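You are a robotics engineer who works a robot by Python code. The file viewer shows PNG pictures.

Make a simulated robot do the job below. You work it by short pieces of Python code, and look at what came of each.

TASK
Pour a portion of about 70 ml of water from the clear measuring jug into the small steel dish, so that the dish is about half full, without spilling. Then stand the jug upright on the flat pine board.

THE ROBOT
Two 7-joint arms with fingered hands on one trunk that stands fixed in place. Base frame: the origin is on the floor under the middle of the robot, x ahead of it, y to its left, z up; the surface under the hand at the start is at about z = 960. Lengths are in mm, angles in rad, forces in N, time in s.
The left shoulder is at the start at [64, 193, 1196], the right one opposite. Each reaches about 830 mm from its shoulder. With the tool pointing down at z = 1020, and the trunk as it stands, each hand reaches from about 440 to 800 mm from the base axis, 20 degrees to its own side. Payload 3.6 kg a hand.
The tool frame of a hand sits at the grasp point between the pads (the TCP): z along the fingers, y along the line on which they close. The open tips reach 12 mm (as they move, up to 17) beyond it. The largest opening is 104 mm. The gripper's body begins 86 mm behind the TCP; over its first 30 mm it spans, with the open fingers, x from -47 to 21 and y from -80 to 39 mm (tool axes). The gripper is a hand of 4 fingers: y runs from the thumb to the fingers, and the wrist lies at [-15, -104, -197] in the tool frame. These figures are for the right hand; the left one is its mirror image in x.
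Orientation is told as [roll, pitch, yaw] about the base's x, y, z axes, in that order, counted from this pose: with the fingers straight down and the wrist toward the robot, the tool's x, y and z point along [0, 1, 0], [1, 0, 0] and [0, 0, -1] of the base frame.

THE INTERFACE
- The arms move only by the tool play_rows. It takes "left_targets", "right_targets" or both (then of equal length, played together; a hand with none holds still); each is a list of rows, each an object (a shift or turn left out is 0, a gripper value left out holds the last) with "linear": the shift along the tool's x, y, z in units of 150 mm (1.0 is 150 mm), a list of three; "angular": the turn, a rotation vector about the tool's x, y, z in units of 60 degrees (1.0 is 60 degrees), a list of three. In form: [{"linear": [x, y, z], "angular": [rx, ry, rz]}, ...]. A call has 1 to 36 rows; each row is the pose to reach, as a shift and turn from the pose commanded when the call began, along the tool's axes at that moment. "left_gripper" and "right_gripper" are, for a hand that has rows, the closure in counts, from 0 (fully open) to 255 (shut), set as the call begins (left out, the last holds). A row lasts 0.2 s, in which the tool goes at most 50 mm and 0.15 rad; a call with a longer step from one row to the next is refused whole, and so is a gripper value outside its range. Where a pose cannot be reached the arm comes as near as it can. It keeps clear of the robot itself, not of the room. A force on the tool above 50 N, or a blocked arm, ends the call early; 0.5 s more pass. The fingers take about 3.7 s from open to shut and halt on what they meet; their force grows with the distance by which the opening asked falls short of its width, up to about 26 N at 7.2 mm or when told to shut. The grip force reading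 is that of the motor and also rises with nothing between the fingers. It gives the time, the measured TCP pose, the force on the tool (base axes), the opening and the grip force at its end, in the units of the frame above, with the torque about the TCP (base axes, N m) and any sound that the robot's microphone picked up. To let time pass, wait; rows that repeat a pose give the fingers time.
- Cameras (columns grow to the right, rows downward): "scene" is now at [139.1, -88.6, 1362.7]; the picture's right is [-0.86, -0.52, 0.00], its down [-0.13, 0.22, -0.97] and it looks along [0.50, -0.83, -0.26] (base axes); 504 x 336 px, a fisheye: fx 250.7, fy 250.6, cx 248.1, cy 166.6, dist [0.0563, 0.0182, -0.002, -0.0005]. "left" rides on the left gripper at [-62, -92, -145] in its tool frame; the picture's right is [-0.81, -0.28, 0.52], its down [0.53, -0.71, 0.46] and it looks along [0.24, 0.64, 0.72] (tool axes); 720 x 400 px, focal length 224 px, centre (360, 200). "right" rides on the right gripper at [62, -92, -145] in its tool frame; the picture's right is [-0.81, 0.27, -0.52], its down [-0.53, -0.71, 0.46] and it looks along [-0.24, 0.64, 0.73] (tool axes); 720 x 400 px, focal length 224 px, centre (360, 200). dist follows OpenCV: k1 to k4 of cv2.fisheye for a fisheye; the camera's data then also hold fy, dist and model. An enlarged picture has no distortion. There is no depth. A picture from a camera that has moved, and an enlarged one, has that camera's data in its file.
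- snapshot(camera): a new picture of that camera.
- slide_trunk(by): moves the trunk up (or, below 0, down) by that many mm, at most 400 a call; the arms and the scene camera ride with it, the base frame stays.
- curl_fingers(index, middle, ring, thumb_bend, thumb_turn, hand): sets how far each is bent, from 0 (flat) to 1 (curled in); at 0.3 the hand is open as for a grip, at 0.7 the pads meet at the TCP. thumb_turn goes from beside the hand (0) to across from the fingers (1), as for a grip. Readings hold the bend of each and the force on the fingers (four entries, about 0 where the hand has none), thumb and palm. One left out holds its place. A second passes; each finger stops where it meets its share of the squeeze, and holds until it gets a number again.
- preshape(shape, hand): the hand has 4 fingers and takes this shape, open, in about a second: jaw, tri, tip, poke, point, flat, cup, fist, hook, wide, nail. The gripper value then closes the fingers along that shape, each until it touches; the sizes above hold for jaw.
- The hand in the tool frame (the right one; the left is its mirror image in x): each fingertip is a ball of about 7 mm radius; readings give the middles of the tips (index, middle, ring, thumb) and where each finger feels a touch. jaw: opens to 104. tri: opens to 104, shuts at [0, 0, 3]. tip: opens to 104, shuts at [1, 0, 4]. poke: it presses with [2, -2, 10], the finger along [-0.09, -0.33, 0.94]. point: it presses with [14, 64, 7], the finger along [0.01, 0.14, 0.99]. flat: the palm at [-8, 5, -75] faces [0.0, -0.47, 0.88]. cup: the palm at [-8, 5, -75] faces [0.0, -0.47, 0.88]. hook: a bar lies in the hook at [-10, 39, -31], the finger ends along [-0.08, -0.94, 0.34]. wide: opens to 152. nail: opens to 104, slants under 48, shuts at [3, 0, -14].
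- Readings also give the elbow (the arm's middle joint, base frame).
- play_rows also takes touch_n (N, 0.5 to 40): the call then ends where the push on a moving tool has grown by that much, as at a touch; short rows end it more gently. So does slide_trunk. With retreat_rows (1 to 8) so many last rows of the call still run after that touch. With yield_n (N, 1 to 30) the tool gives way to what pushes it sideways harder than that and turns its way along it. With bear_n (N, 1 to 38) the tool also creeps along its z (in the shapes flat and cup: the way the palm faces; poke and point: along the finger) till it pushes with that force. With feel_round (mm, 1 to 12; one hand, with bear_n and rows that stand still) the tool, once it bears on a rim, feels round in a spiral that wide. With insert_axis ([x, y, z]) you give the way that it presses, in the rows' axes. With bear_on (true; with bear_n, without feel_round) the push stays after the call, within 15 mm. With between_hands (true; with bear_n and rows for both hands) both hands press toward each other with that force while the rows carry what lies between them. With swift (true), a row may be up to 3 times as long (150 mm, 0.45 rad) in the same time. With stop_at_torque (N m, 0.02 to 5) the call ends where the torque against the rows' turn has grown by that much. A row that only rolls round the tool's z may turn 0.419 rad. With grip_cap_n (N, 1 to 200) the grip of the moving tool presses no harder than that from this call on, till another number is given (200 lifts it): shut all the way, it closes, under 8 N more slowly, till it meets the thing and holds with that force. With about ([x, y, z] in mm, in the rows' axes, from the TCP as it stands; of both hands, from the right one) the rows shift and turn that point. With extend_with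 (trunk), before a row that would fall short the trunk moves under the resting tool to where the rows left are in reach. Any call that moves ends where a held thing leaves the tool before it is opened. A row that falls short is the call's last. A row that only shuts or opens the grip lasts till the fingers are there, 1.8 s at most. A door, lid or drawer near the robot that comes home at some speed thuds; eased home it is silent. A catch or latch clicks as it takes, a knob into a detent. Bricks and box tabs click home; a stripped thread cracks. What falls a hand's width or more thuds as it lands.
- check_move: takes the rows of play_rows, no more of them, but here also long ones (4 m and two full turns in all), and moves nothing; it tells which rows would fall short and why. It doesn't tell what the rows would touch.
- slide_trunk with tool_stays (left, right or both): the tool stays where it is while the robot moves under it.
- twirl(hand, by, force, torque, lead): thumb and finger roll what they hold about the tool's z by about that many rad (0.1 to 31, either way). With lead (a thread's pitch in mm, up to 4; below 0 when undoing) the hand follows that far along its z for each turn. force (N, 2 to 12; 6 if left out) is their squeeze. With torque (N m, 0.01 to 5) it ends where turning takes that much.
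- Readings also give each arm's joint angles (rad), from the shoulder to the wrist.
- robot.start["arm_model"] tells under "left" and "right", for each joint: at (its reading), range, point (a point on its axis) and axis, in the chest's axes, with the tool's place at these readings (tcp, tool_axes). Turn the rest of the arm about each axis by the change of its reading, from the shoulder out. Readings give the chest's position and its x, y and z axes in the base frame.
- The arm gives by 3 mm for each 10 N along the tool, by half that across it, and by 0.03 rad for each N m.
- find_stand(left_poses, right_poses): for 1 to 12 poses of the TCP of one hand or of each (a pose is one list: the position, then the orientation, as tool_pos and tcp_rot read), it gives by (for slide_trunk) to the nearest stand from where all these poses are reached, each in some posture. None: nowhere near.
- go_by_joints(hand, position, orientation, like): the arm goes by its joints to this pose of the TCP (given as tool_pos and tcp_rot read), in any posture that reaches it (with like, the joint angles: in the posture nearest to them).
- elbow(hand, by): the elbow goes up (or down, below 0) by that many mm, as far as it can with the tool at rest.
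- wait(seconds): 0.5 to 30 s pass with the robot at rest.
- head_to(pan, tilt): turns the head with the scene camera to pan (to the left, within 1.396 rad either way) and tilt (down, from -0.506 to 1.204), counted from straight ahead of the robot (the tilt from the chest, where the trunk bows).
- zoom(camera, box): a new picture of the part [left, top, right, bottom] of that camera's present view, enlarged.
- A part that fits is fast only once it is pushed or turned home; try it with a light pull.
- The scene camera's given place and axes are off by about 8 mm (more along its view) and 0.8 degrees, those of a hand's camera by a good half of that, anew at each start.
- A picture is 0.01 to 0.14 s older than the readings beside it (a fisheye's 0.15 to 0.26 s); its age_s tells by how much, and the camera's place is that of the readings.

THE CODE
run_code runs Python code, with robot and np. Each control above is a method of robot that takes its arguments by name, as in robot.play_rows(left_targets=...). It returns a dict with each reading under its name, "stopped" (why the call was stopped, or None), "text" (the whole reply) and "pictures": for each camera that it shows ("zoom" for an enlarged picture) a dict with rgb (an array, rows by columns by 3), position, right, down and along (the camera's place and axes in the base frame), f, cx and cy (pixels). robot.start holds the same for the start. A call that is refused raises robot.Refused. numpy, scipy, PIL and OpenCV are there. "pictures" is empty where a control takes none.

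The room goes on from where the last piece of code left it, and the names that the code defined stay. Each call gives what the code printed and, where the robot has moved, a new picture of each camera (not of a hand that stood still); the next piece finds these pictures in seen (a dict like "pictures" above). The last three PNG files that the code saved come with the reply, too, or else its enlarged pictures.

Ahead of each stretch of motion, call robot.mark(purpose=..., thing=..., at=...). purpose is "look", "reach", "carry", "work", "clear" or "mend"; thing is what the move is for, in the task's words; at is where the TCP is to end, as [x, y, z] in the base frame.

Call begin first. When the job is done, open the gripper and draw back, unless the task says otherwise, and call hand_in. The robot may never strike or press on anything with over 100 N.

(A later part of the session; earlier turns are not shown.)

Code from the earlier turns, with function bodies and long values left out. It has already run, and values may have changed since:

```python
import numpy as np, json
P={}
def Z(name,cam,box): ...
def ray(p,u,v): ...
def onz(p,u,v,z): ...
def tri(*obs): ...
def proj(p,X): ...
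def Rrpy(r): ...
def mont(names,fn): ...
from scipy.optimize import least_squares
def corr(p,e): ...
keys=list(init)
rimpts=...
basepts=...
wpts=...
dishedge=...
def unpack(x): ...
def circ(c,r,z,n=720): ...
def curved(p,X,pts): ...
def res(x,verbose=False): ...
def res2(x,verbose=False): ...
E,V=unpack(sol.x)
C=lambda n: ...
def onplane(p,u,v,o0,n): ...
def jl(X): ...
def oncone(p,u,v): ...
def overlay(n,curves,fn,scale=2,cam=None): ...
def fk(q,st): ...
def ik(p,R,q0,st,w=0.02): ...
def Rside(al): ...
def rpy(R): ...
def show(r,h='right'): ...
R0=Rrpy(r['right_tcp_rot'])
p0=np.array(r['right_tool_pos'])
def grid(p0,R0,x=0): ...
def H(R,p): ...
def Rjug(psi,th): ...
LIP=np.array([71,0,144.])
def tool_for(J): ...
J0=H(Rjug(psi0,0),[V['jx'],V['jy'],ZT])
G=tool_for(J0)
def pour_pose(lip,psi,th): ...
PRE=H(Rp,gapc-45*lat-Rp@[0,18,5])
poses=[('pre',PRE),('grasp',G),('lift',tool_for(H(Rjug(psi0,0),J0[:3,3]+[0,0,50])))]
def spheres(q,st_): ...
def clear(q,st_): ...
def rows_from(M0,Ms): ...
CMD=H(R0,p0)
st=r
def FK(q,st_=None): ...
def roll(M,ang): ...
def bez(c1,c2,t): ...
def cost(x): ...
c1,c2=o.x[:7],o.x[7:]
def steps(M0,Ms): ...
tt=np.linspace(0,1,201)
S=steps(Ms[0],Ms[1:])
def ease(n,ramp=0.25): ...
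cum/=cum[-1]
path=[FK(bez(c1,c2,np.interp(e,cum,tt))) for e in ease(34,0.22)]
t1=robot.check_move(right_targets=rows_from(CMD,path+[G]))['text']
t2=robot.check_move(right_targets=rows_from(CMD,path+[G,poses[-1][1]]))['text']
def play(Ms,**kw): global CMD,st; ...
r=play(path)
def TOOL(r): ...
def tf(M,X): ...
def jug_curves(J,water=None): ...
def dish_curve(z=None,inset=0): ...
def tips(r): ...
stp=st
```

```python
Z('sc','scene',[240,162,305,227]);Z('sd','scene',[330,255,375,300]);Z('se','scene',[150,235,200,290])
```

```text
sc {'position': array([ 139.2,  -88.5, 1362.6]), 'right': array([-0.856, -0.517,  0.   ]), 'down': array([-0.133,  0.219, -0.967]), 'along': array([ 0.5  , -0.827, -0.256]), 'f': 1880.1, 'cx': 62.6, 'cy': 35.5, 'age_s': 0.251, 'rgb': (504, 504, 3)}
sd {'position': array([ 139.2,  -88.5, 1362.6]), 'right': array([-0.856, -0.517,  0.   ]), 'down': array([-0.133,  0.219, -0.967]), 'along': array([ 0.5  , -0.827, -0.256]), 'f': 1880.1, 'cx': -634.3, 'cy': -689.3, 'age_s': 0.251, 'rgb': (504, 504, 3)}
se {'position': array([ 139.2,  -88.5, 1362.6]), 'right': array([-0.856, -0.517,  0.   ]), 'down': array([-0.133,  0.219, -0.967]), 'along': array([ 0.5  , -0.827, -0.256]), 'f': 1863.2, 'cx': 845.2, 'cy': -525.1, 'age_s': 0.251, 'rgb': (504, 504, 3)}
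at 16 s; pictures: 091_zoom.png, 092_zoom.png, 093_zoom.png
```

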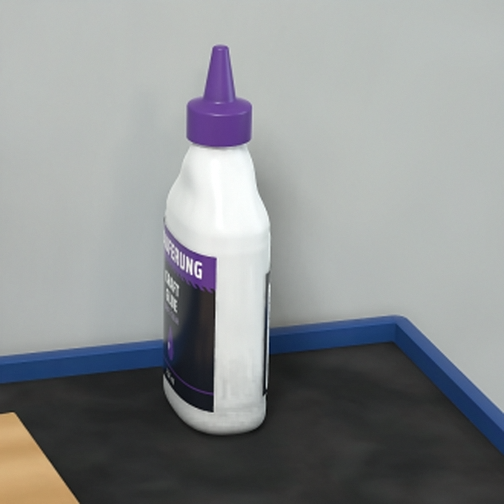

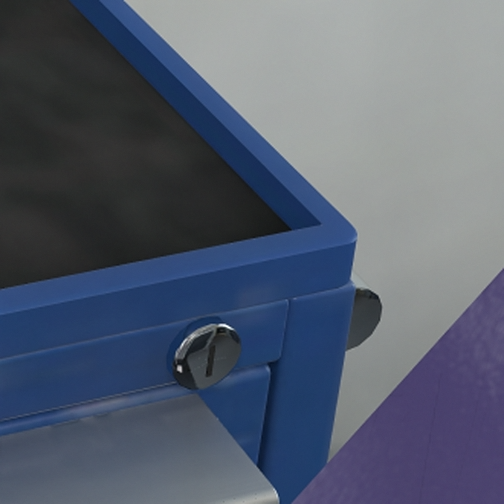

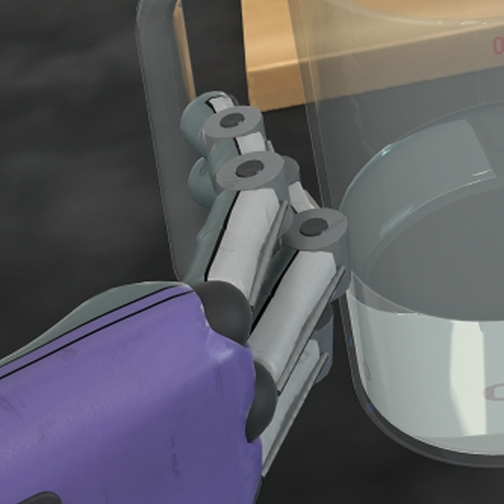

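```python
init2={k:V[k] for k in keys if k not in('sx','sy','sz')}
init2.update(cl=660,gx=490,gy=-830,gz=1100,i1x=14,i1y=35,i1z=-38,i2x=14,i2y=28,i2z=-12,m1x=-3,m1y=47,m1z=-38,t1x=65,t1y=-55,t1z=-45,sr=71,sz=1107)
keys2=list(init2);TP=TOOL(stp)
rim2={'s5':[(13,220),(20,183),(60,150),(120,126),(200,113),(280,115),(25,248),(60,277),(120,296),(200,302)],'r3':rimpts['r3'],'l2':rimpts['l2'],
 'rd':[(385,115),(320,205),(365,85),(300,170),(235,275)]}
base2=dict(basepts);base2['rc']=[(600,53),(660,75),(705,71)]
dish2=dict(dishedge);dish2.update({('re','near'):[(325,258),(260,370)],('re','far'):[(215,315),(175,385)],('re','mx'):[(245,283),(315,243)]})
def res3(x,verbose=False):
    E={'s':x[0:6],'r':x[6:12],'l':x[12:18]};v=dict(zip(keys2,x[18:]));cache={}
    def C(n):
        if n not in cache: cache[n]=corr(P[n],E[n[0]])
        return cache[n]
    r=list(E['s']/np.array([5,5,8,.009,.009,.009]))
    for k in 'rl': r+=list(E[k]/np.array([3,3,5,.005,.005,.005]))
    def pt(X,obs,sig=1.5):
        for n,u,w in obs:
            d=(proj(C(n),np.array(X,float))[0]-(u,w))
            if verbose: print(n,d,end='; ')
            r.extend(d/sig)
    a=np.array([v['ax'],v['ay']]);b=np.array([v['bx'],v['by']]);u=(b-a)/np.linalg.norm(b-a);w=np.array([u[1],-u[0]])*v['cl']
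    pt([*a,v['zr']],[('sa',222,239),('ra',356,171),('la',358,167)])
    pt([*b,v['zr']],[('sb',266,240),('rb',364,196),('lb',356,184)])
    pt([*b,v['zt']],[('sb',271,263),('rb',355,209),('lb',359,207)])
    pt([*(a+w),v['zr']],[('sd',321,224),('re',447,60)],2)
    pt([*(b+w),v['zr']],[('sc',397,323)],2);pt([*(b+w),v['zt']],[('sc',393,341)],2)
    pt([v['hx'],v['hy'],v['hz']],[('s4',168,430),('r3',222,263),('l2',398,222),('rc',537,187)],3)
    pt([v['p1x'],v['p1y'],v['pz']],[('s4',203,168),('l1',499,58),('rc',175,347)])
    pt([v['p1x'],v['p1y'],v['zt']],[('rc',217,369)])
    pt([v['p2x'],v['p2y'],v['pz']],[('s4',210,271),('l2',413,50),('rc',320,282)],2)
    pt([v['p2x'],v['p2y'],v['zt']],[('s4',213,306),('l2',405,74),('rc',368,303)],2)
    pt([v['p3x'],v['p3y'],v['pz']],[('s1',436,171),('s7',223,474)],2)
    pt([v['p3x'],v['p3y'],v['zt']],[('s1',436,190),('r7',394,294.5)],2)
    pt([v['p3x']+v['p1x']-v['p2x'],v['p3y']+v['p1y']-v['p2y'],v['pz']],[('sc',14,412),('r7',436,267)],2)
    pt([v['gx'],v['gy'],v['gz']],[('sc',220,46),('rd',198,193)])
    pt(tf(TP,[v['i1x'],v['i1y'],v['i1z']])[0],[('se',248,168),('l4',610,249),('rd',457,246)],2)
    pt(tf(TP,[v['i2x'],v['i2y'],v['i2z']])[0],[('se',232,121),('l4',584.5,204)],2)
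    pt(tf(TP,[v['m1x'],v['m1y'],v['m1z']])[0],[('se',313,226),('l4',641,273)],2)
    pt(tf(TP,[v['t1x'],v['t1y'],v['t1z']])[0],[('l4',338,199),('r10',144.5,249.5)],2)
    pt(p0+R0@np.array([v['t1x'],v['t1y'],v['t1z']]),[('s11',324.5,422.5)],3)
    c=np.array([v['jx'],v['jy']]);hd=np.array([v['hx'],v['hy']])-c;hd/=np.linalg.norm(hd)
    pt([*(c-hd*v['sr']),v['sz']],[('s5',444,190),('r6',321,321)],4)
    for D,R,z in ((rim2,v['rr'],v['jz']),(base2,v['rb'],v['zt']+1),(wpts,v['wr'],v['wz'])):
        for n,pts in D.items():
            d=curved(C(n),circ(c,R,z),pts)
            if verbose: print('\n',n,d,end='')
            r.extend(d/3)
    ex=np.array([np.cos(v['dyaw']),np.sin(v['dyaw']),0]);ey=np.array([-ex[1],ex[0],0]);o=np.array([v['dx'],v['dy'],v['dz']])
    t=np.linspace(-60,60,3)[:,None]
    L={'far':o-ey*v['dw']+t*ex,'near':o+ey*v['dw']+t*ex,'px':o+ex*v['dl']+t*ey,'mx':o-ex*v['dl']+t*ey}
    for (n,k),pts in dish2.items():
        d=curved(C(n),L[k],pts)
        if verbose: print(n,k,d,end='; ')
        r.extend(d/1.5)
    return np.array(r)
x0=np.r_[np.zeros(18),[init2[k] for k in keys2]]
sc2=np.r_[np.tile([1,1,1,.002,.002,.002],3),[.01 if k=='dyaw' else 1 for k in keys2]]
sol=least_squares(res3,x0,x_scale=sc2)
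x=sol.x;E={'s':x[0:6],'r':x[6:12],'l':x[12:18]};V=dict(zip(keys2,x[18:]))
print(E);print({k:round(float(a),2) for k,a in V.items()});res3(x,True);print(sol.cost)
```

```text
{'s': array([ 0.916,  2.16 ,  8.235, -0.007, -0.008,  0.002]), 'r': array([ 4.254, -2.776, -5.735, -0.002, -0.   , -0.009]), 'l': array([ 1.925,  1.233, -4.53 , -0.005, -0.   ,  0.006])}
{'zt': 959.49, 'zr': 969.05, 'ax': 615.3, 'ay': -147.1, 'bx': 928.52, 'by': -461.31, 'jx': 473.71, 'jy': -447.93, 'rb': 51.37, 'rr': 60.23, 'jz': 1104.16, 'wz': 1008.44, 'wr': 51.2, 'hx': 548.83, 'hy': -391.51, 'hz': 992.89, 'dx': 310.27, 'dy': -605.81, 'dyaw': 0.17, 'dl': 50.0, 'dw': 39.69, 'dz': 978.63, 'p1x': 712.41, 'p1y': -547.86, 'p2x': 635.22, 'p2y': -484.85, 'p3x': 484.07, 'p3y': -671.04, 'pz': 977.11, 'cl': 662.29, 'gx': 504.59, 'gy': -817.57, 'gz': 1133.97, 'i1x': 16.1, 'i1y': 33.51, 'i1z': -31.39, 'i2x': 13.42, 'i2y': 26.45, 'i2z': -6.65, 'm1x': -2.73, 'm1y': 46.98, 'm1z': -30.05, 't1x': 63.11, 't1y': -54.63, 't1z': -44.09, 'sr': 71.64, 'sz': 1102.01}
sa [-0.7 -0.9]; ra [0.321 0.067]; la [0.145 0.638]; sb [0.494 1.534]; rb [ 0.993 -0.027]; lb [0.929 0.515]; sb [-0.925 -1.269]; rb [-1.136 -0.262]; lb [-0.085 -0.527]; sd [0.271 0.395]; re [-1.833 -1.602]; sc [-2.139  0.389]; sc [ 1.053 -0.134]; s4 [ 0.866 -3.691]; r3 [-4.697  3.968]; l2 [-1.473 -0.508]; rc [-2.256  0.966]; s4 [ 0.079 -0.218]; l1 [ 0.098 -0.366]; rc [0.796 1.448]; rc [ 0.714 -0.601]; s4 [0.15  0.619]; l2 [0.703 0.921]; rc [-1.295 -2.282]; s4 [ 0.537 -0.474]; l2 [-1.258  0.852]; rc [-1.598  1.144]; s1 [-0.391  0.006]; s7 [0.407 1.624]; s1 [-0.396 -1.003]; r7 [-2.001  0.459]; sc [ 0.805 -0.027]; r7 [ 3.652 -3.381]; sc [0.446 0.763]; rd [-1.341  0.041]; se [-0.024  0.586]; l4 [0.375 0.252]; rd [-0.585  0.122]; se [-0.065  0.073]; l4 [ 0.084 -0.101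]; se [ 0.261 -0.287]; l4 [-0.344  0.404]; l4 [0.691 0.562]; r10 [-0.212 -0.328]; s11 [1.322 0.521]; s5 [-0.644 -0.76 ]; r6 [-1.405  1.697]; 
 s5 [-2.949  5.252  4.749  2.396 -1.312 -4.151 -5.729 -2.928 -0.634  2.678]
 r3 [ 3.258  0.498  1.213 -1.659 -1.442 -0.748 -1.135 -1.425]
 l2 [ 0.167 -0.347 -1.29   1.85   4.624]
 rd [ 2.708 -3.512  0.822  3.058  0.257]
 s6 [-1.204 -0.744 -1.353 -0.957  1.918  3.639  3.715]
 r4 [-1.945 -0.369  0.583 -0.18  -2.405 -1.787]
 l2 [-3.415 -1.666 -0.145 -1.491 -3.394]
 rc [ 8.79 -1.9   2.29]
 s6 [ 0.768  0.091  2.347  1.405 -1.534 -2.311 -0.035 -0.715 -2.431 -1.581  1.569  0.998]
 r4 [ 0.412  3.793  0.991 -1.263 -1.403 -0.688  1.606 -1.005 -0.699 -0.158]
 l2 [-2.697 -1.292 -1.004  0.196  1.752  2.922  0.045]s2 far [ 0.247 -0.551 -0.372]; s2 near [-1.138 -0.422 -0.677]; s2 px [ 0.145 -0.274]; s2 mx [ 0.091 -0.157]; r2 far [ 0.527  0.286 -0.143]; r2 near [0.1   0.412 0.516]; r2 px [ 0.643 -0.563]; r2 mx [0.191 0.117]; re near [0.885 0.215]; re far [ 0.688 -1.122]; re mx [ 0.355 -1.021]; 48.907586817150516
at 16 s; pictures: none, as the robot has not moved
```

```python
C=lambda n:corr(P[n],E[n[0]])
T0=H(R0,p0)
def intool(n,u,v,x,T=T0):
    X=onplane(C(n),u,v,T[:3,3]+T[:3,0]*x,T[:3,0]);return tf(np.linalg.inv(T),X)[0].round(1)
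print('0.3 idx PIP',intool('s7',104,212,16.1),'DIP',intool('s7',92,275,13.4),'mid PIP',intool('s7',92,175,-2.7))
print('0.85 idx PIP',intool('s10',134,325,16.1),'DIP',intool('s10',188,373,13.4),'ring PIP',intool('s10',198,298,-21))
print('1.0 idx PIP',intool('s11',153.5,355,16.1),'DIP',intool('s11',240,339,13.4),intool('r8',274,151,16.1))
print('hook shut idx PIP',intool('s12',198,348,16.1),'DIP',intool('s12',269.5,315,15),intool('r9',282,196,16.1),intool('r9',295,229,15))
print('MCP ball',intool('s11',125,183,13),'palm edge',intool('s11',190,216,8),intool('s11',165,213,8),intool('s11',240,195,8))
print('1.0 prox inner',intool('s11',178,218,8),intool('s11',191,308,8),'mid ph inner',intool('s11',210,308,7),'tip inner',intool('s11',230,275,6),'tip end',intool('s11',258,245,6))
print('now: MCP idx',intool('se',222,312,13,TP),'MCP mid',intool('se',255,400,-7,TP))
print('now left view: idx inner',intool('l4',552,320,8,TP),intool('l4',562,275,8,TP),intool('l4',556,228,7,TP),intool('l4',526,195,6,TP),'tip end',intool('l4',548,175,6,TP),'palm',intool('l4',515,323,8,TP),intool('l4',470,333,8,TP))
print('ring PIP outer',intool('se',332,350,-30,TP),'mid PIP outer',intool('se',350,260,-11,TP))
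Z('l5','left',[640,110,720,190])
```

```text
0.3 idx PIP [ 16.1  44.6 -35.3] DIP [ 13.4  52.3 -11.2] mid PIP [ -2.7  63.3 -40.6]
0.85 idx PIP [ 16.1  35.1 -34.7] DIP [ 13.4  15.3 -20.4] ring PIP [-21.   32.8 -35.3]
1.0 idx PIP [ 16.1  19.9 -33.3] DIP [ 13.4  -5.3 -41.2] [ 16.1  24.4 -31.7]
hook shut idx PIP [ 16.1  15.7 -34.5] DIP [ 15.   -6.7 -47.4] [ 16.1  11.6 -37.1] [ 15.  -10.4 -52.9]
MCP ball [ 13.   30.4 -78.6] palm edge [  8.   13.2 -70.7] [  8.   21.1 -70.6] [  8.   -1.9 -77.9]
1.0 prox inner [  8.   17.  -69.7] [  8.   13.  -45.5] mid ph inner [  7.    7.7 -46. ] tip inner [  6.    2.1 -55.7] tip end [  6.   -6.2 -64.8]
now: MCP idx [ 13.   33.4 -77.7] MCP mid [ -7.   38.9 -81.9]
now left view: idx inner [  8.   22.2 -63.2] [  8.   23.6 -40.5] [  7.   20.8 -15.4] [ 6.  11.1  3.3] tip end [ 6.  17.  14.9] palm [  8.   12.2 -66.6] [  8.   -0.4 -74.1]
ring PIP outer [-30.   50.2 -41.1] mid PIP outer [-11.   55.3 -33.6]
l5 {'position': array([ 390.6, -120.6, 1408.3]), 'right': array([-0.275, -0.811, -0.516]), 'down': array([-0.714,  0.532, -0.455]), 'along': array([ 0.644,  0.243, -0.726]), 'f': 1120.0, 'cx': -1080.0, 'cy': 450.0, 'age_s': 0.04, 'rgb': (400, 720, 3)}
at 16 s; pictures: 094_zoom.png
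```

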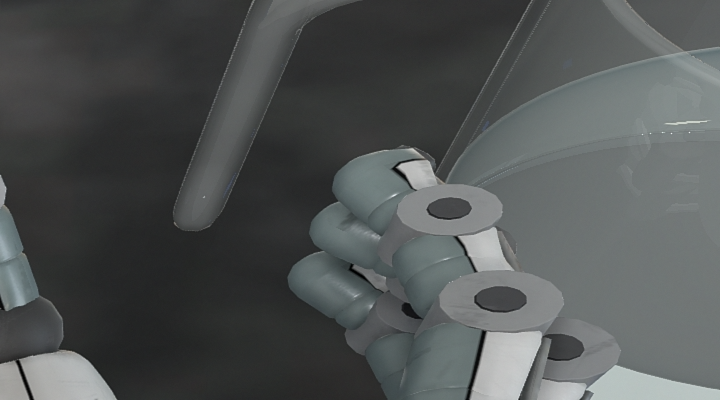

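```python
def elbow2(A,B,l1,l2):
    d=B-A;L=np.linalg.norm(d);L2=min(L,l1+l2-1e-3);a=(l1*l1-l2*l2+L2*L2)/(2*L2);h=np.sqrt(max(l1*l1-a*a,0));u=d/L
    return A+u*a+np.array([u[1],-u[0]])*h
FD={'i':dict(M=(31,-78),l=(26,15),k={0.3:((44.6,-35.3),(57.6,3.1)),0.62:((33.5,-31.4),(16.6,4.4)),0.7:((30.3,-31.3),(7,3)),1.0:((20,-33.3),(-4.7,-57.7))},h=8),
    'm':dict(M=(36,-77),l=(27.5,18),k={0.3:((63.3,-40.6),(58.7,4.4)),0.62:((47,-30),(17.7,3.5)),0.7:((42,-29),(7,2)),1.0:((22,-31),(-7.2,-59.2))},h=-10),
    'r':dict(M=(31,-80),l=(26,17),k={0.3:((55,-42),(59,0)),0.62:((42,-35),(18.6,0.2)),0.7:((38,-34),(8,-1)),1.0:((18,-36),(-10,-63))},h=-28)}
def finger(f,b):
    D=FD[f];M=np.array(D['M'],float);ks=sorted(D['k']);ang=[]
    for k in ks:
        Pp,T=map(np.array,D['k'][k]);Dp=elbow2(Pp,T,*D['l']);segs=[Pp-M,Dp-Pp,T-Dp]
        ang.append([np.arctan2(v[1],v[0])%(2*np.pi) for v in segs]+[np.linalg.norm(v) for v in segs])
    a=[np.interp(b,ks,np.array(ang)[:,i]) for i in range(6)];pts=[M]
    for i in range(3): pts.append(pts[-1]+a[3+i]*np.array([np.cos(a[i]),np.sin(a[i])]))
    S=[(*pts[0],9),(*pts[1],7.5),(*pts[2],7),(*pts[3],7.5)]
    for i,(off,rr) in enumerate(((2,8),(2,6.5),(1,6.5))):
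        n=np.array([-np.sin(a[i]),np.cos(a[i])])
        for t in np.linspace(0.15,0.85,6): S.append((*(pts[i]+(pts[i+1]-pts[i])*t+n*off),rr))
    return np.array(S),np.array(pts)
ta=np.linspace(0,2*np.pi,40)
def clr2(FS,bar,phi):
    d=np.array([np.cos(np.radians(phi)),np.sin(np.radians(phi))]);n=np.array([-d[1],d[0]])
    ell=bar+5*np.cos(ta)[:,None]*d+12*np.sin(ta)[:,None]*n;cj=bar+95.3*d;ch=1e9;cw=1e9
    for f,S in FS.items():
        Rj=51.3+(103+FD[f]['h']+8)*8.9/144.7
        ch=min(ch,(np.linalg.norm(S[:,None,:2]-ell[None],axis=2).min(1)-S[:,2]).min());cw=min(cw,(np.linalg.norm(S[:,:2]-cj,axis=1)-S[:,2]-Rj).min())
    return ch,cw
def best(FS,z,phi):
    ys=np.arange(-30,20,0.5);v=[]
    for y in ys:
        ch,cw=clr2(FS,np.array([y,z]),phi);v.append(min(ch,cw))
        if ch<-2: break
    i=int(np.argmax(v));return ys[i],round(v[i],1)
for bi,bm,br in ((.62,.62,.62),(.55,.62,.62),(.5,.62,.6),(.45,.62,.58),(.55,.7,.66),(.62,.72,.68),(.62,.78,.72)):
    FS={f:finger(f,b)[0] for f,b in zip('imr',(bi,bm,br))}
    for phi in (0,10):
        print((bi,bm,br),phi,' '.join(f"{z}:{best(FS,z,phi)[0]:.0f}/{best(FS,z,phi)[1]}" for z in (30,20,10,0,-10,-20,-30,-40,-50,-57)))
for b in (.62,.7,.8,.9,1): 
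    FS={f:finger(f,b)[0] for f in 'imr'};print(b,np.round(clr2(FS,np.array([9,-57]),10),1),finger('i',b)[1][3],finger('m',b)[1][3])
```

```text
(0.62, 0.62, 0.62) 0 30:4/10.8 20:2/5.4 10:4/0.6 0:6/-2.5 -10:10/-3.4 -20:16/-0.4 -30:18/0.8 -40:17/1.0 -50:16/1.8 -57:14/2.9
(0.62, 0.62, 0.62) 10 30:-3/14.3 20:-2/8.3 10:-0/4.3 0:2/2.5 -10:8/0.7 -20:14/1.8 -30:17/0.9 -40:18/-0.3 -50:18/-0.6 -57:17/-0.4
(0.55, 0.62, 0.62) 0 30:6/10.7 20:4/5.1 10:4/1.2 0:8/-2.0 -10:10/-3.4 -20:16/-0.4 -30:19/2.3 -40:18/1.9 -50:16/2.5 -57:14/3.3
(0.55, 0.62, 0.62) 10 30:0/13.4 20:-0/7.8 10:1/3.8 0:4/2.0 -10:8/0.7 -20:14/1.8 -30:18/1.9 -40:18/0.7 -50:18/-0.1 -57:18/-0.1
(0.5, 0.62, 0.6) 0 30:8/9.4 20:6/3.2 10:6/-0.4 0:8/-2.0 -10:11/-2.4 -20:17/0.9 -30:20/2.8 -40:18/2.5 -50:17/2.8 -57:15/3.7
(0.5, 0.62, 0.6) 10 30:4/10.9 20:2/5.0 10:3/1.7 0:6/-0.2 -10:9/0.4 -20:16/2.8 -30:19/2.9 -40:19/1.2 -50:18/0.4 -57:18/0.2
(0.45, 0.62, 0.58) 0 30:13/7.6 20:9/1.2 10:8/-2.6 0:8/-5.1 -10:11/-2.4 -20:18/1.5 -30:20/2.8 -40:20/3.1 -50:17/3.3 -57:15/3.8
(0.45, 0.62, 0.58) 10 30:8/8.8 20:6/2.2 10:6/-1.5 0:8/-2.3 -10:12/-1.4 -20:18/2.8 -30:20/3.4 -40:20/1.7 -50:19/0.8 -57:18/0.4
(0.55, 0.7, 0.66) 0 30:12/9.2 20:0/1.1 10:-2/-3.8 0:-3/-7.0 -10:-0/-8.9 -20:9/-2.1 -30:14/1.8 -40:16/4.4 -50:14/5.0 -57:12/5.3
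(0.55, 0.7, 0.66) 10 30:-3/10.4 20:-6/3.8 10:-4/-1.0 0:-3/-4.1 -10:0/-3.6 -20:8/-0.1 -30:14/2.7 -40:16/3.1 -50:16/2.5 -57:15/2.3
(0.62, 0.72, 0.68) 0 30:1/12.2 20:-4/3.7 10:-5/-2.2 0:-8/-9.7 -10:-6/-13.3 -20:2/-7.2 -30:12/1.1 -40:14/4.1 -50:12/5.0 -57:12/5.1
(0.62, 0.72, 0.68) 10 30:-7/13.7 20:-9/6.0 10:-10/0.2 0:-8/-2.4 -10:-6/-5.6 -20:4/-2.4 -30:12/1.9 -40:14/2.9 -50:14/2.5 -57:14/2.7
(0.62, 0.78, 0.72) 0 30:1/12.3 20:-2/5.7 10:-5/-0.5 0:-14/-11.5 -10:-17/-19.3 -20:-16/-21.9 -30:-12/-17.8 -40:8/2.6 -50:11/6.4 -57:11/6.1
(0.62, 0.78, 0.72) 10 30:-5/15.5 20:-7/7.4 10:-8/1.1 0:-15/-9.2 -10:-18/-14.9 -20:-16/-16.6 -30:-10/-14.9 -40:10/2.4 -50:12/4.5 -57:12/4.7
0.62 [ 7.6 -8.2] [16.6  4.4] [17.7  3.5]
0.7 [ 6.5 -3.1] [7. 3.] [7. 2.]
0.8 [5.  3.6] [-10.818 -16.589] [ -9.37  -18.687]
0.9 [2.4 8.2] [-14.098 -40.129] [-13.448 -41.339]
1 [-4.6  9.7] [ -4.7 -57.7] [ -7.2 -59.2]
at 16 s; pictures: none, as the robot has not moved
```

```python
ZT=V['zt'];psi0=np.degrees(np.arctan2(V['jy']-V['hy'],V['jx']-V['hx']));J0=H(Rjug(psi0,0),[V['jx'],V['jy'],ZT]);print(psi0)
HG=103
def TJof(y,z,phi,hg=None):
    d=np.array([0,np.cos(np.radians(phi)),np.sin(np.radians(phi))]);return H(np.stack([d,np.cross([1,0,0],d),[1,0,0]],1),np.array([-(hg or HG),y,z])+95.3*d)
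def at(y,z,phi,J=None,hg=None): return (J0 if J is None else J)@np.linalg.inv(TJof(y,z,phi,hg))
now=np.linalg.inv(TOOL(st))@J0;print('bar now',tf(now,[[-95.3,0,HG]]),'phi',np.degrees(np.arctan2(now[2,0],now[1,0])))
FS={f:finger(f,.62)[0] for f in 'imr'}
for phi in (4,8,12,15,18): print(phi,' '.join(f"{z}:{best(FS,z,phi)[0]:.1f}/{best(FS,z,phi)[1]}" for z in (30,20,10,5,0,-5,-10,-15,-20,-25,-30,-35,-40)))
c=J0[:3,3]*[1,1,0];hd=-J0[:3,0];hn=np.array([-hd[1],hd[0],0])
for n,pts in (('s4',[(150,400),(186,400),(136,320),(173,320),(124,245),(158,235),(200,158),(200,203),(240,180)]),('l2',[(388,210),(416,218),(428,105),(462,110),(560,35),(560,88),(480,97),(580,130)])):
    print(n,[jl(onplane(C(n),*q,c,hn)).round(1)[[0,2]] for q in pts])
print(robot.check_move(right_targets=rows_from(CMD,[at(-4,20,15),at(0,0,16),at(10,-17,15),at(16,-30,10),at(10,-57,8)]))['text'])
for n in ('s13','r10','l4'): overlay(n,jug_curves(J0,49)+tips(st)+[(dish_curve(),(255,255,0))],n+'.png')
```

```text
-143.08599712463257
bar now [[-3.459 -0.54  55.349]] phi -5.0603218695358265
4 30:1.0/12.0 20:0.5/6.4 10:1.5/2.8 5:3.0/0.9 0:5.0/-0.5 -5:7.0/-1.5 -10:9.5/-1.6 -15:12.5/-1.2 -20:15.5/0.4 -25:17.0/0.7 -30:17.5/0.9 -35:17.5/0.6 -40:17.5/0.4
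8 30:-1.5/13.4 20:-1.5/7.7 10:0.0/4.0 5:1.0/3.0 0:3.0/1.4 -5:5.5/0.3 -10:8.5/0.0 -15:11.5/0.1 -20:15.0/1.3 -25:16.5/1.4 -30:17.5/0.8 -35:17.5/0.4 -40:17.5/-0.1
12 30:-4.5/15.0 20:-3.5/9.0 10:-1.5/4.9 5:0.0/3.7 0:1.5/2.9 -5:4.0/2.3 -10:7.0/1.5 -15:10.5/1.4 -20:14.0/2.2 -25:16.0/2.0 -30:17.0/1.0 -35:17.5/0.2 -40:17.5/-0.5
15 30:-6.5/16.4 20:-5.0/10.2 10:-2.5/5.8 5:-1.0/4.2 0:1.0/3.5 -5:3.0/3.2 -10:6.0/2.8 -15:9.5/2.4 -20:13.5/3.0 -25:15.5/2.4 -30:16.5/1.1 -35:17.0/0.1 -40:17.5/-0.8
18 30:-8.5/17.7 20:-7.0/11.2 10:-3.5/6.6 5:-1.5/5.0 0:0.5/4.2 -5:3.0/3.6 -10:5.0/3.6 -15:8.5/3.5 -20:13.0/3.6 -25:15.0/2.9 -30:16.0/1.2 -35:17.0/0.1 -40:17.5/-0.9
s4 [array([99.6, 45.2]), array([86.8, 44.2]), array([101.3,  79. ]), array([88.3, 78.1]), array([102.4, 109.6]), array([ 90.3, 112.9]), array([ 73.2, 142.4]), array([ 74.7, 124.8]), array([ 60.2, 133. ])]
l2 [array([98.6, 41.8]), array([88.3, 37.2]), array([101.7, 112.7]), array([ 91.6, 109.8]), array([ 77.7, 147.2]), array([ 70.1, 121.4]), array([ 88.7, 117.1]), array([58.5, 99.1])]
every row is in reach
right fingertips at the last pose, as now bent (base frame): [[573.0, -447.0, 1068.0], [572.0, -447.0, 1051.0], [570.0, -444.0, 1034.0], [629.0, -383.0, 1134.0]]
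at 16 s; pictures: scene, s13.png, r10.png, l4.png
```

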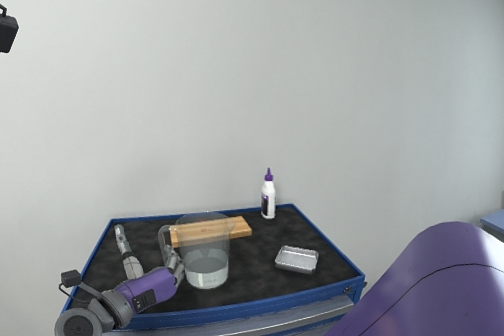

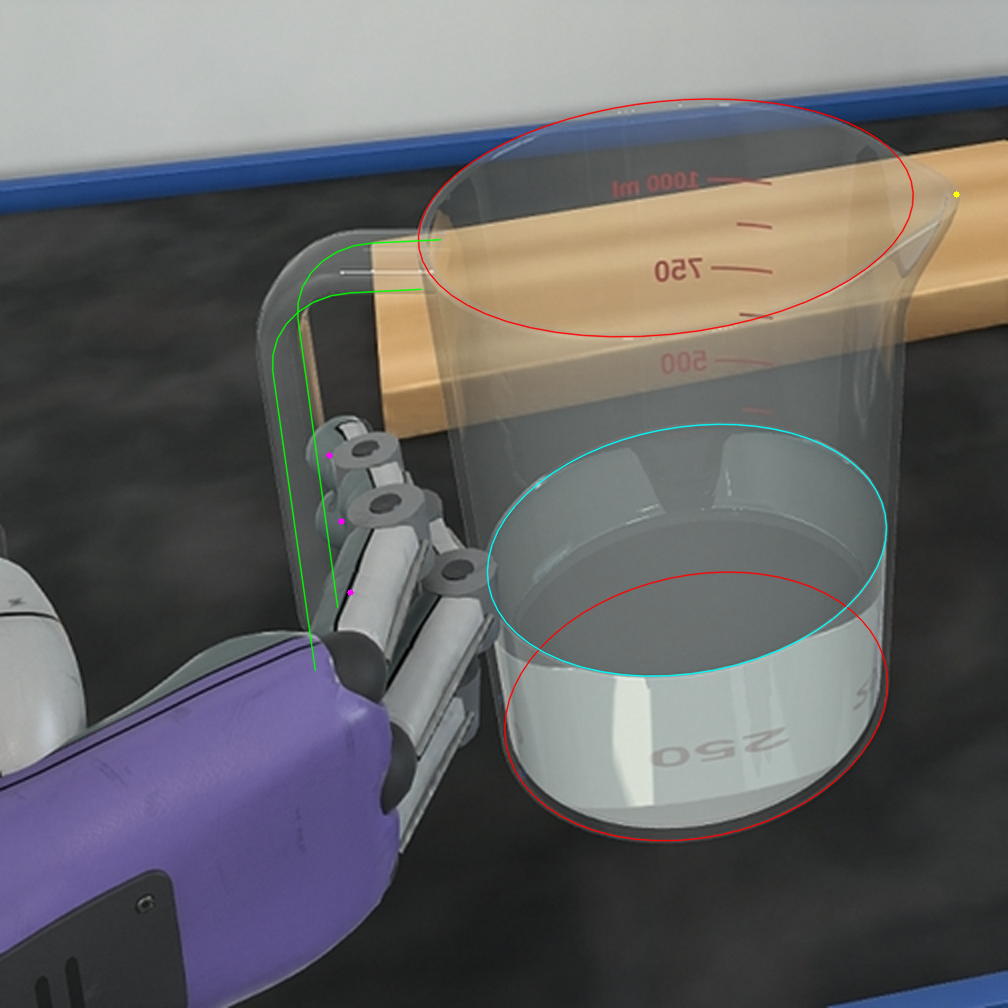

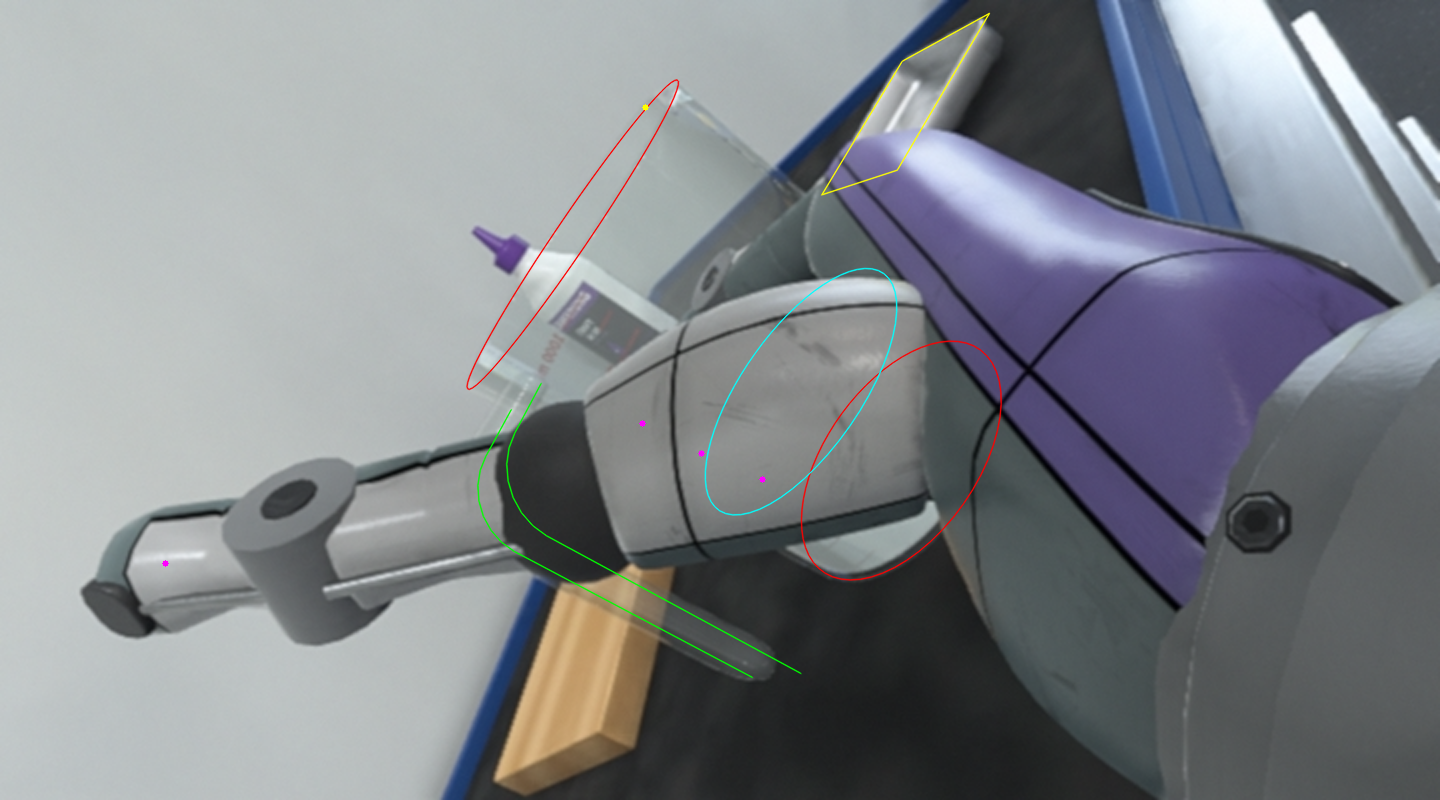

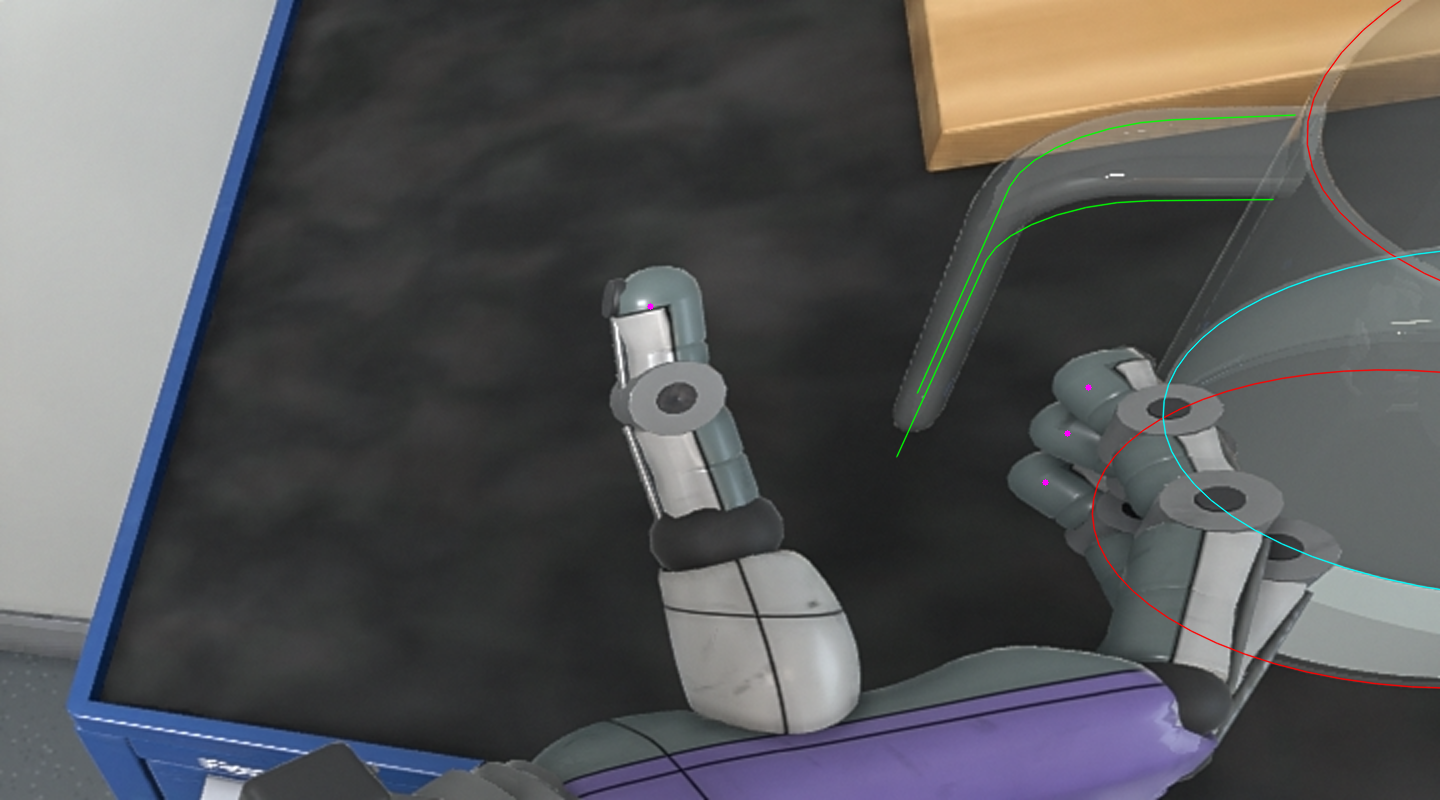

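```python
from scipy.interpolate import PchipInterpolator as PC
HG=102
W=np.array([(55.3,-0.5,-5,106.4),(40,-3,3,104),(25,-4,10,102.5),(10,-2,14,102),(0,1,15,102),(-10,6,15,102),(-15,9.5,15,102),(-20,13.3,14,102),(-25,15.7,13,102),(-30,16.8,11.5,102)])
fW=PC(-W[:,0],W[:,1:])
def ins(z):
    y,phi,hg=fW(-z);return at(y,z,phi,hg=hg)
CMD=TOOL(st)
path=[ins(55.3+(-5-55.3)*e) for e in ease(14)];print(steps(CMD,path).max(0))
r=play(path,touch_n=2.0);show(r)
def rel(J=None):
    now=np.linalg.inv(TOOL(st))@(J0 if J is None else J);print('bar now',tf(now,[[-95.3,0,HG]]),'phi',np.degrees(np.arctan2(now[2,0],now[1,0])))
rel()
Z('s14','scene',[135,195,225,290]);Z('l6','left',[600,70,720,190])
for n in ('s14','l6'): overlay(n,jug_curves(J0,49)+tips(st),n+'.png')
```

```text
[5.442 0.046]
stopped None t 19.9
  right_tool_pos [554.2, -397.1, 1061.9]
  right_tcp_rot [1.569, -0.001, -2.755]
  right_force [0.4, 0.5, 0.0]
  right_torque [0.01, -0.03, 0.02]
  right_finger_gap 92.8
  right_grip_force 0.1
  right_shape fingers
  right_bend [0.62, 0.62, 0.62, 0.18, 0.5]
  right_finger forces [0.0, 0.0, 0.0, 0.1, 0.0, 0.0]
  right_fingertips [[5.7, 16.6, 4.4], [-11.0, 17.7, 3.5], [-27.6, 18.6, 0.2], [71.6, -62.9, -24.8]]
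  right_joint angles [1.183, -0.017, -0.038, 1.155, 1.489, 1.861, -0.333]
  right_elbow [294.5, -184.5, 985.8]
  chest position [46.8, 0.3, 1206.5]
bar now [[-0.421  1.561 -7.55 ]] phi 14.763955951909505
s14 {'position': array([ 139.1,  -88.6, 1362.5]), 'right': array([-0.856, -0.517,  0.   ]), 'down': array([-0.132,  0.219, -0.967]), 'along': array([ 0.5  , -0.827, -0.256]), 'f': 1127.7, 'cx': 593.9, 'cy': -128.8, 'age_s': 0.258, 'rgb': (504, 504, 3)}
l6 {'position': array([ 390.5, -120.6, 1408.4]), 'right': array([-0.275, -0.811, -0.516]), 'down': array([-0.714,  0.532, -0.455]), 'along': array([ 0.644,  0.243, -0.726]), 'f': 746.7, 'cx': -480.0, 'cy': 433.3, 'age_s': 0.047, 'rgb': (400, 720, 3)}
at 20 s; pictures: scene, right, s14.png, l6.png
```

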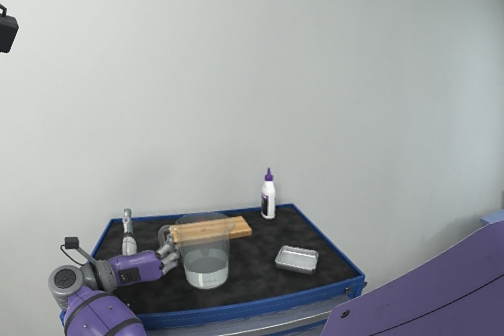

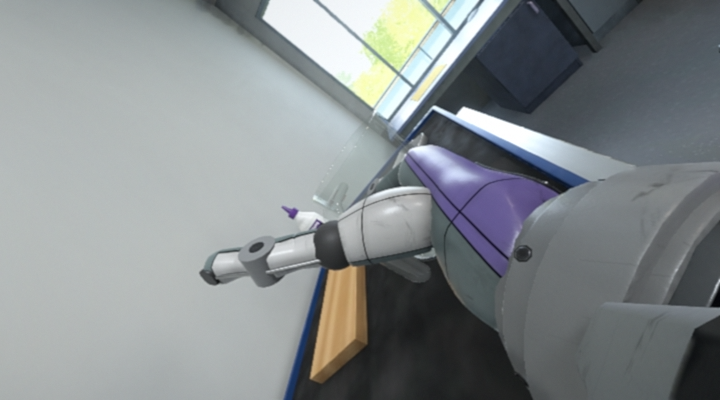

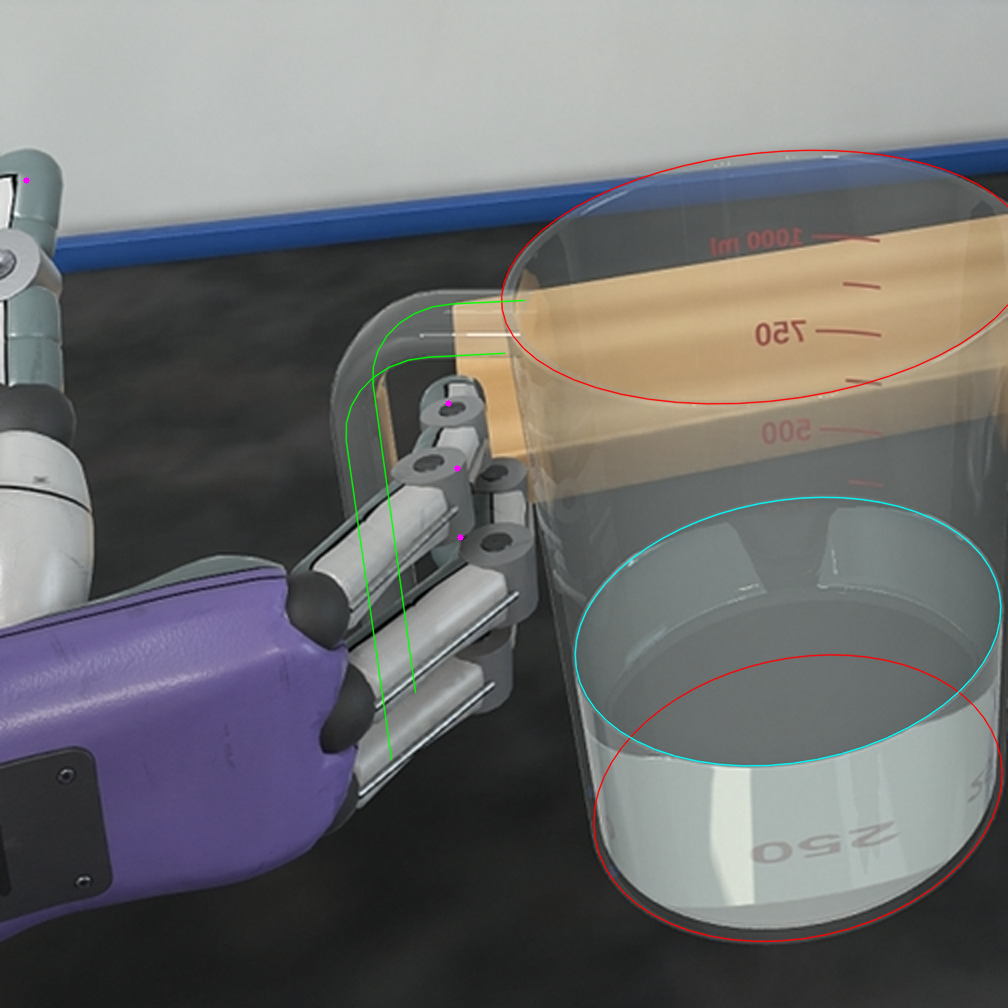

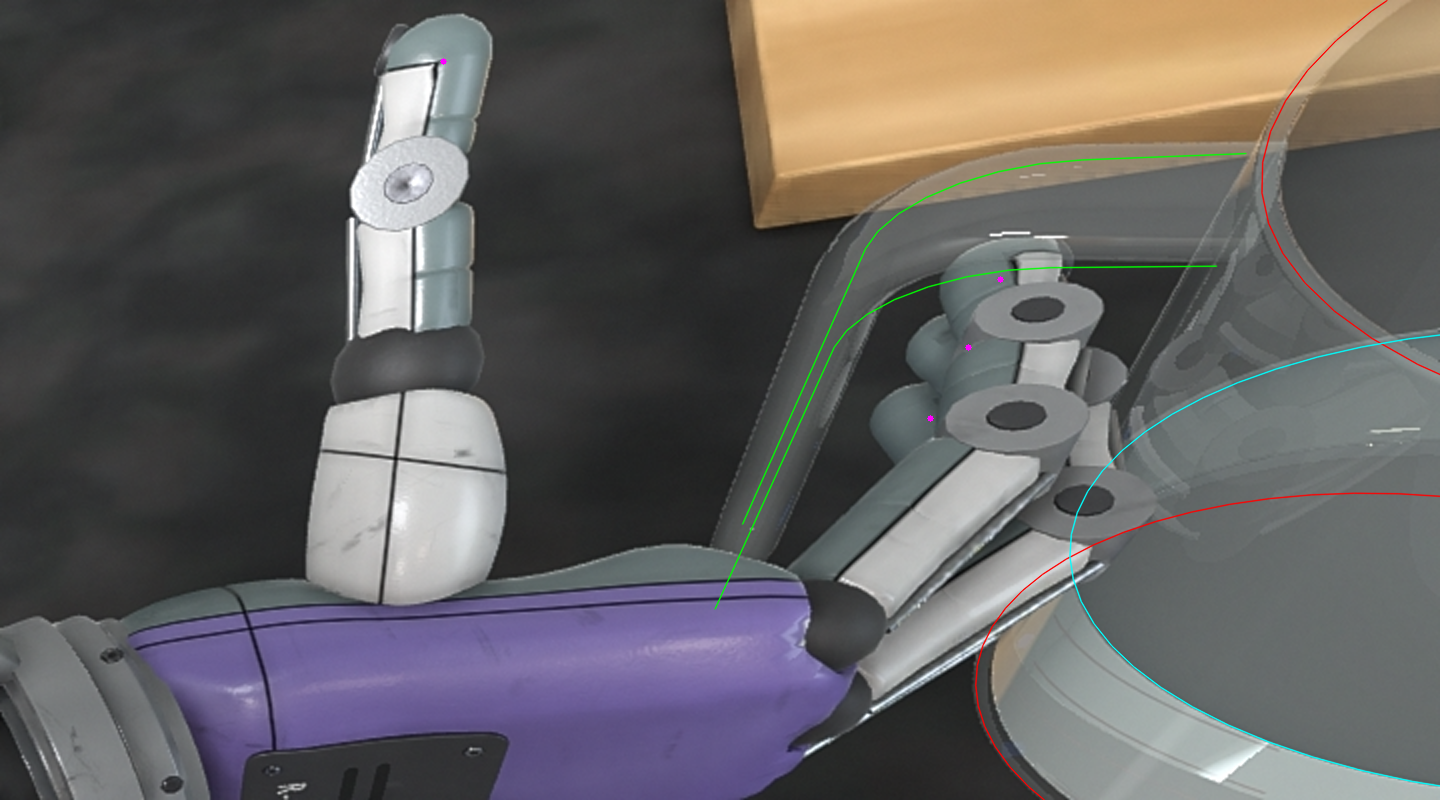

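```python
CMD=TOOL(st)
path=[ins(-7.5+(-30+7.5)*e) for e in ease(8)];print(steps(CMD,path).max(0))
r=play(path,touch_n=2.0);show(r);rel()
Z('s14','scene',[135,195,225,290]);Z('l6','left',[600,70,720,190])
for n in ('s14','l6'): overlay(n,jug_curves(J0,49)+tips(st),n+'.png')
```

```text
[4.376 0.016]
stopped None t 21.9
  right_tool_pos [578.5, -409.1, 1060.9]
  right_tcp_rot [1.574, 0.002, -2.7]
  right_force [-0.3, -0.2, 0.5]
  right_torque [0.04, 0.01, 0.02]
  right_finger_gap 92.8
  right_grip_force 0.1
  right_shape fingers
  right_bend [0.62, 0.62, 0.62, 0.18, 0.5]
  right_finger forces [0.1, 0.2, 0.0, 0.0, 0.0, 0.1]
  right_fingertips [[5.7, 16.6, 4.4], [-11.0, 17.7, 3.5], [-27.6, 18.6, 0.2], [71.6, -62.9, -24.8]]
  right_joint angles [1.225, 0.0, -0.024, 1.075, 1.524, 1.789, -0.286]
  right_elbow [304.2, -192.1, 994.3]
  chest position [46.9, 0.3, 1206.4]
bar now [[  0.723  17.983 -28.857]] phi 11.612924418861716
s14 {'position': array([ 139.2,  -88.6, 1362.5]), 'right': array([-0.856, -0.517,  0.   ]), 'down': array([-0.133,  0.219, -0.967]), 'along': array([ 0.5  , -0.827, -0.256]), 'f': 1127.7, 'cx': 593.9, 'cy': -128.8, 'age_s': 0.248, 'rgb': (504, 504, 3)}
l6 {'position': array([ 390.6, -120.7, 1408.3]), 'right': array([-0.275, -0.811, -0.516]), 'down': array([-0.714,  0.532, -0.455]), 'along': array([ 0.644,  0.243, -0.726]), 'f': 746.7, 'cx': -480.0, 'cy': 433.3, 'age_s': 0.037, 'rgb': (400, 720, 3)}
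at 22 s; pictures: scene, right, s14.png, l6.png
```

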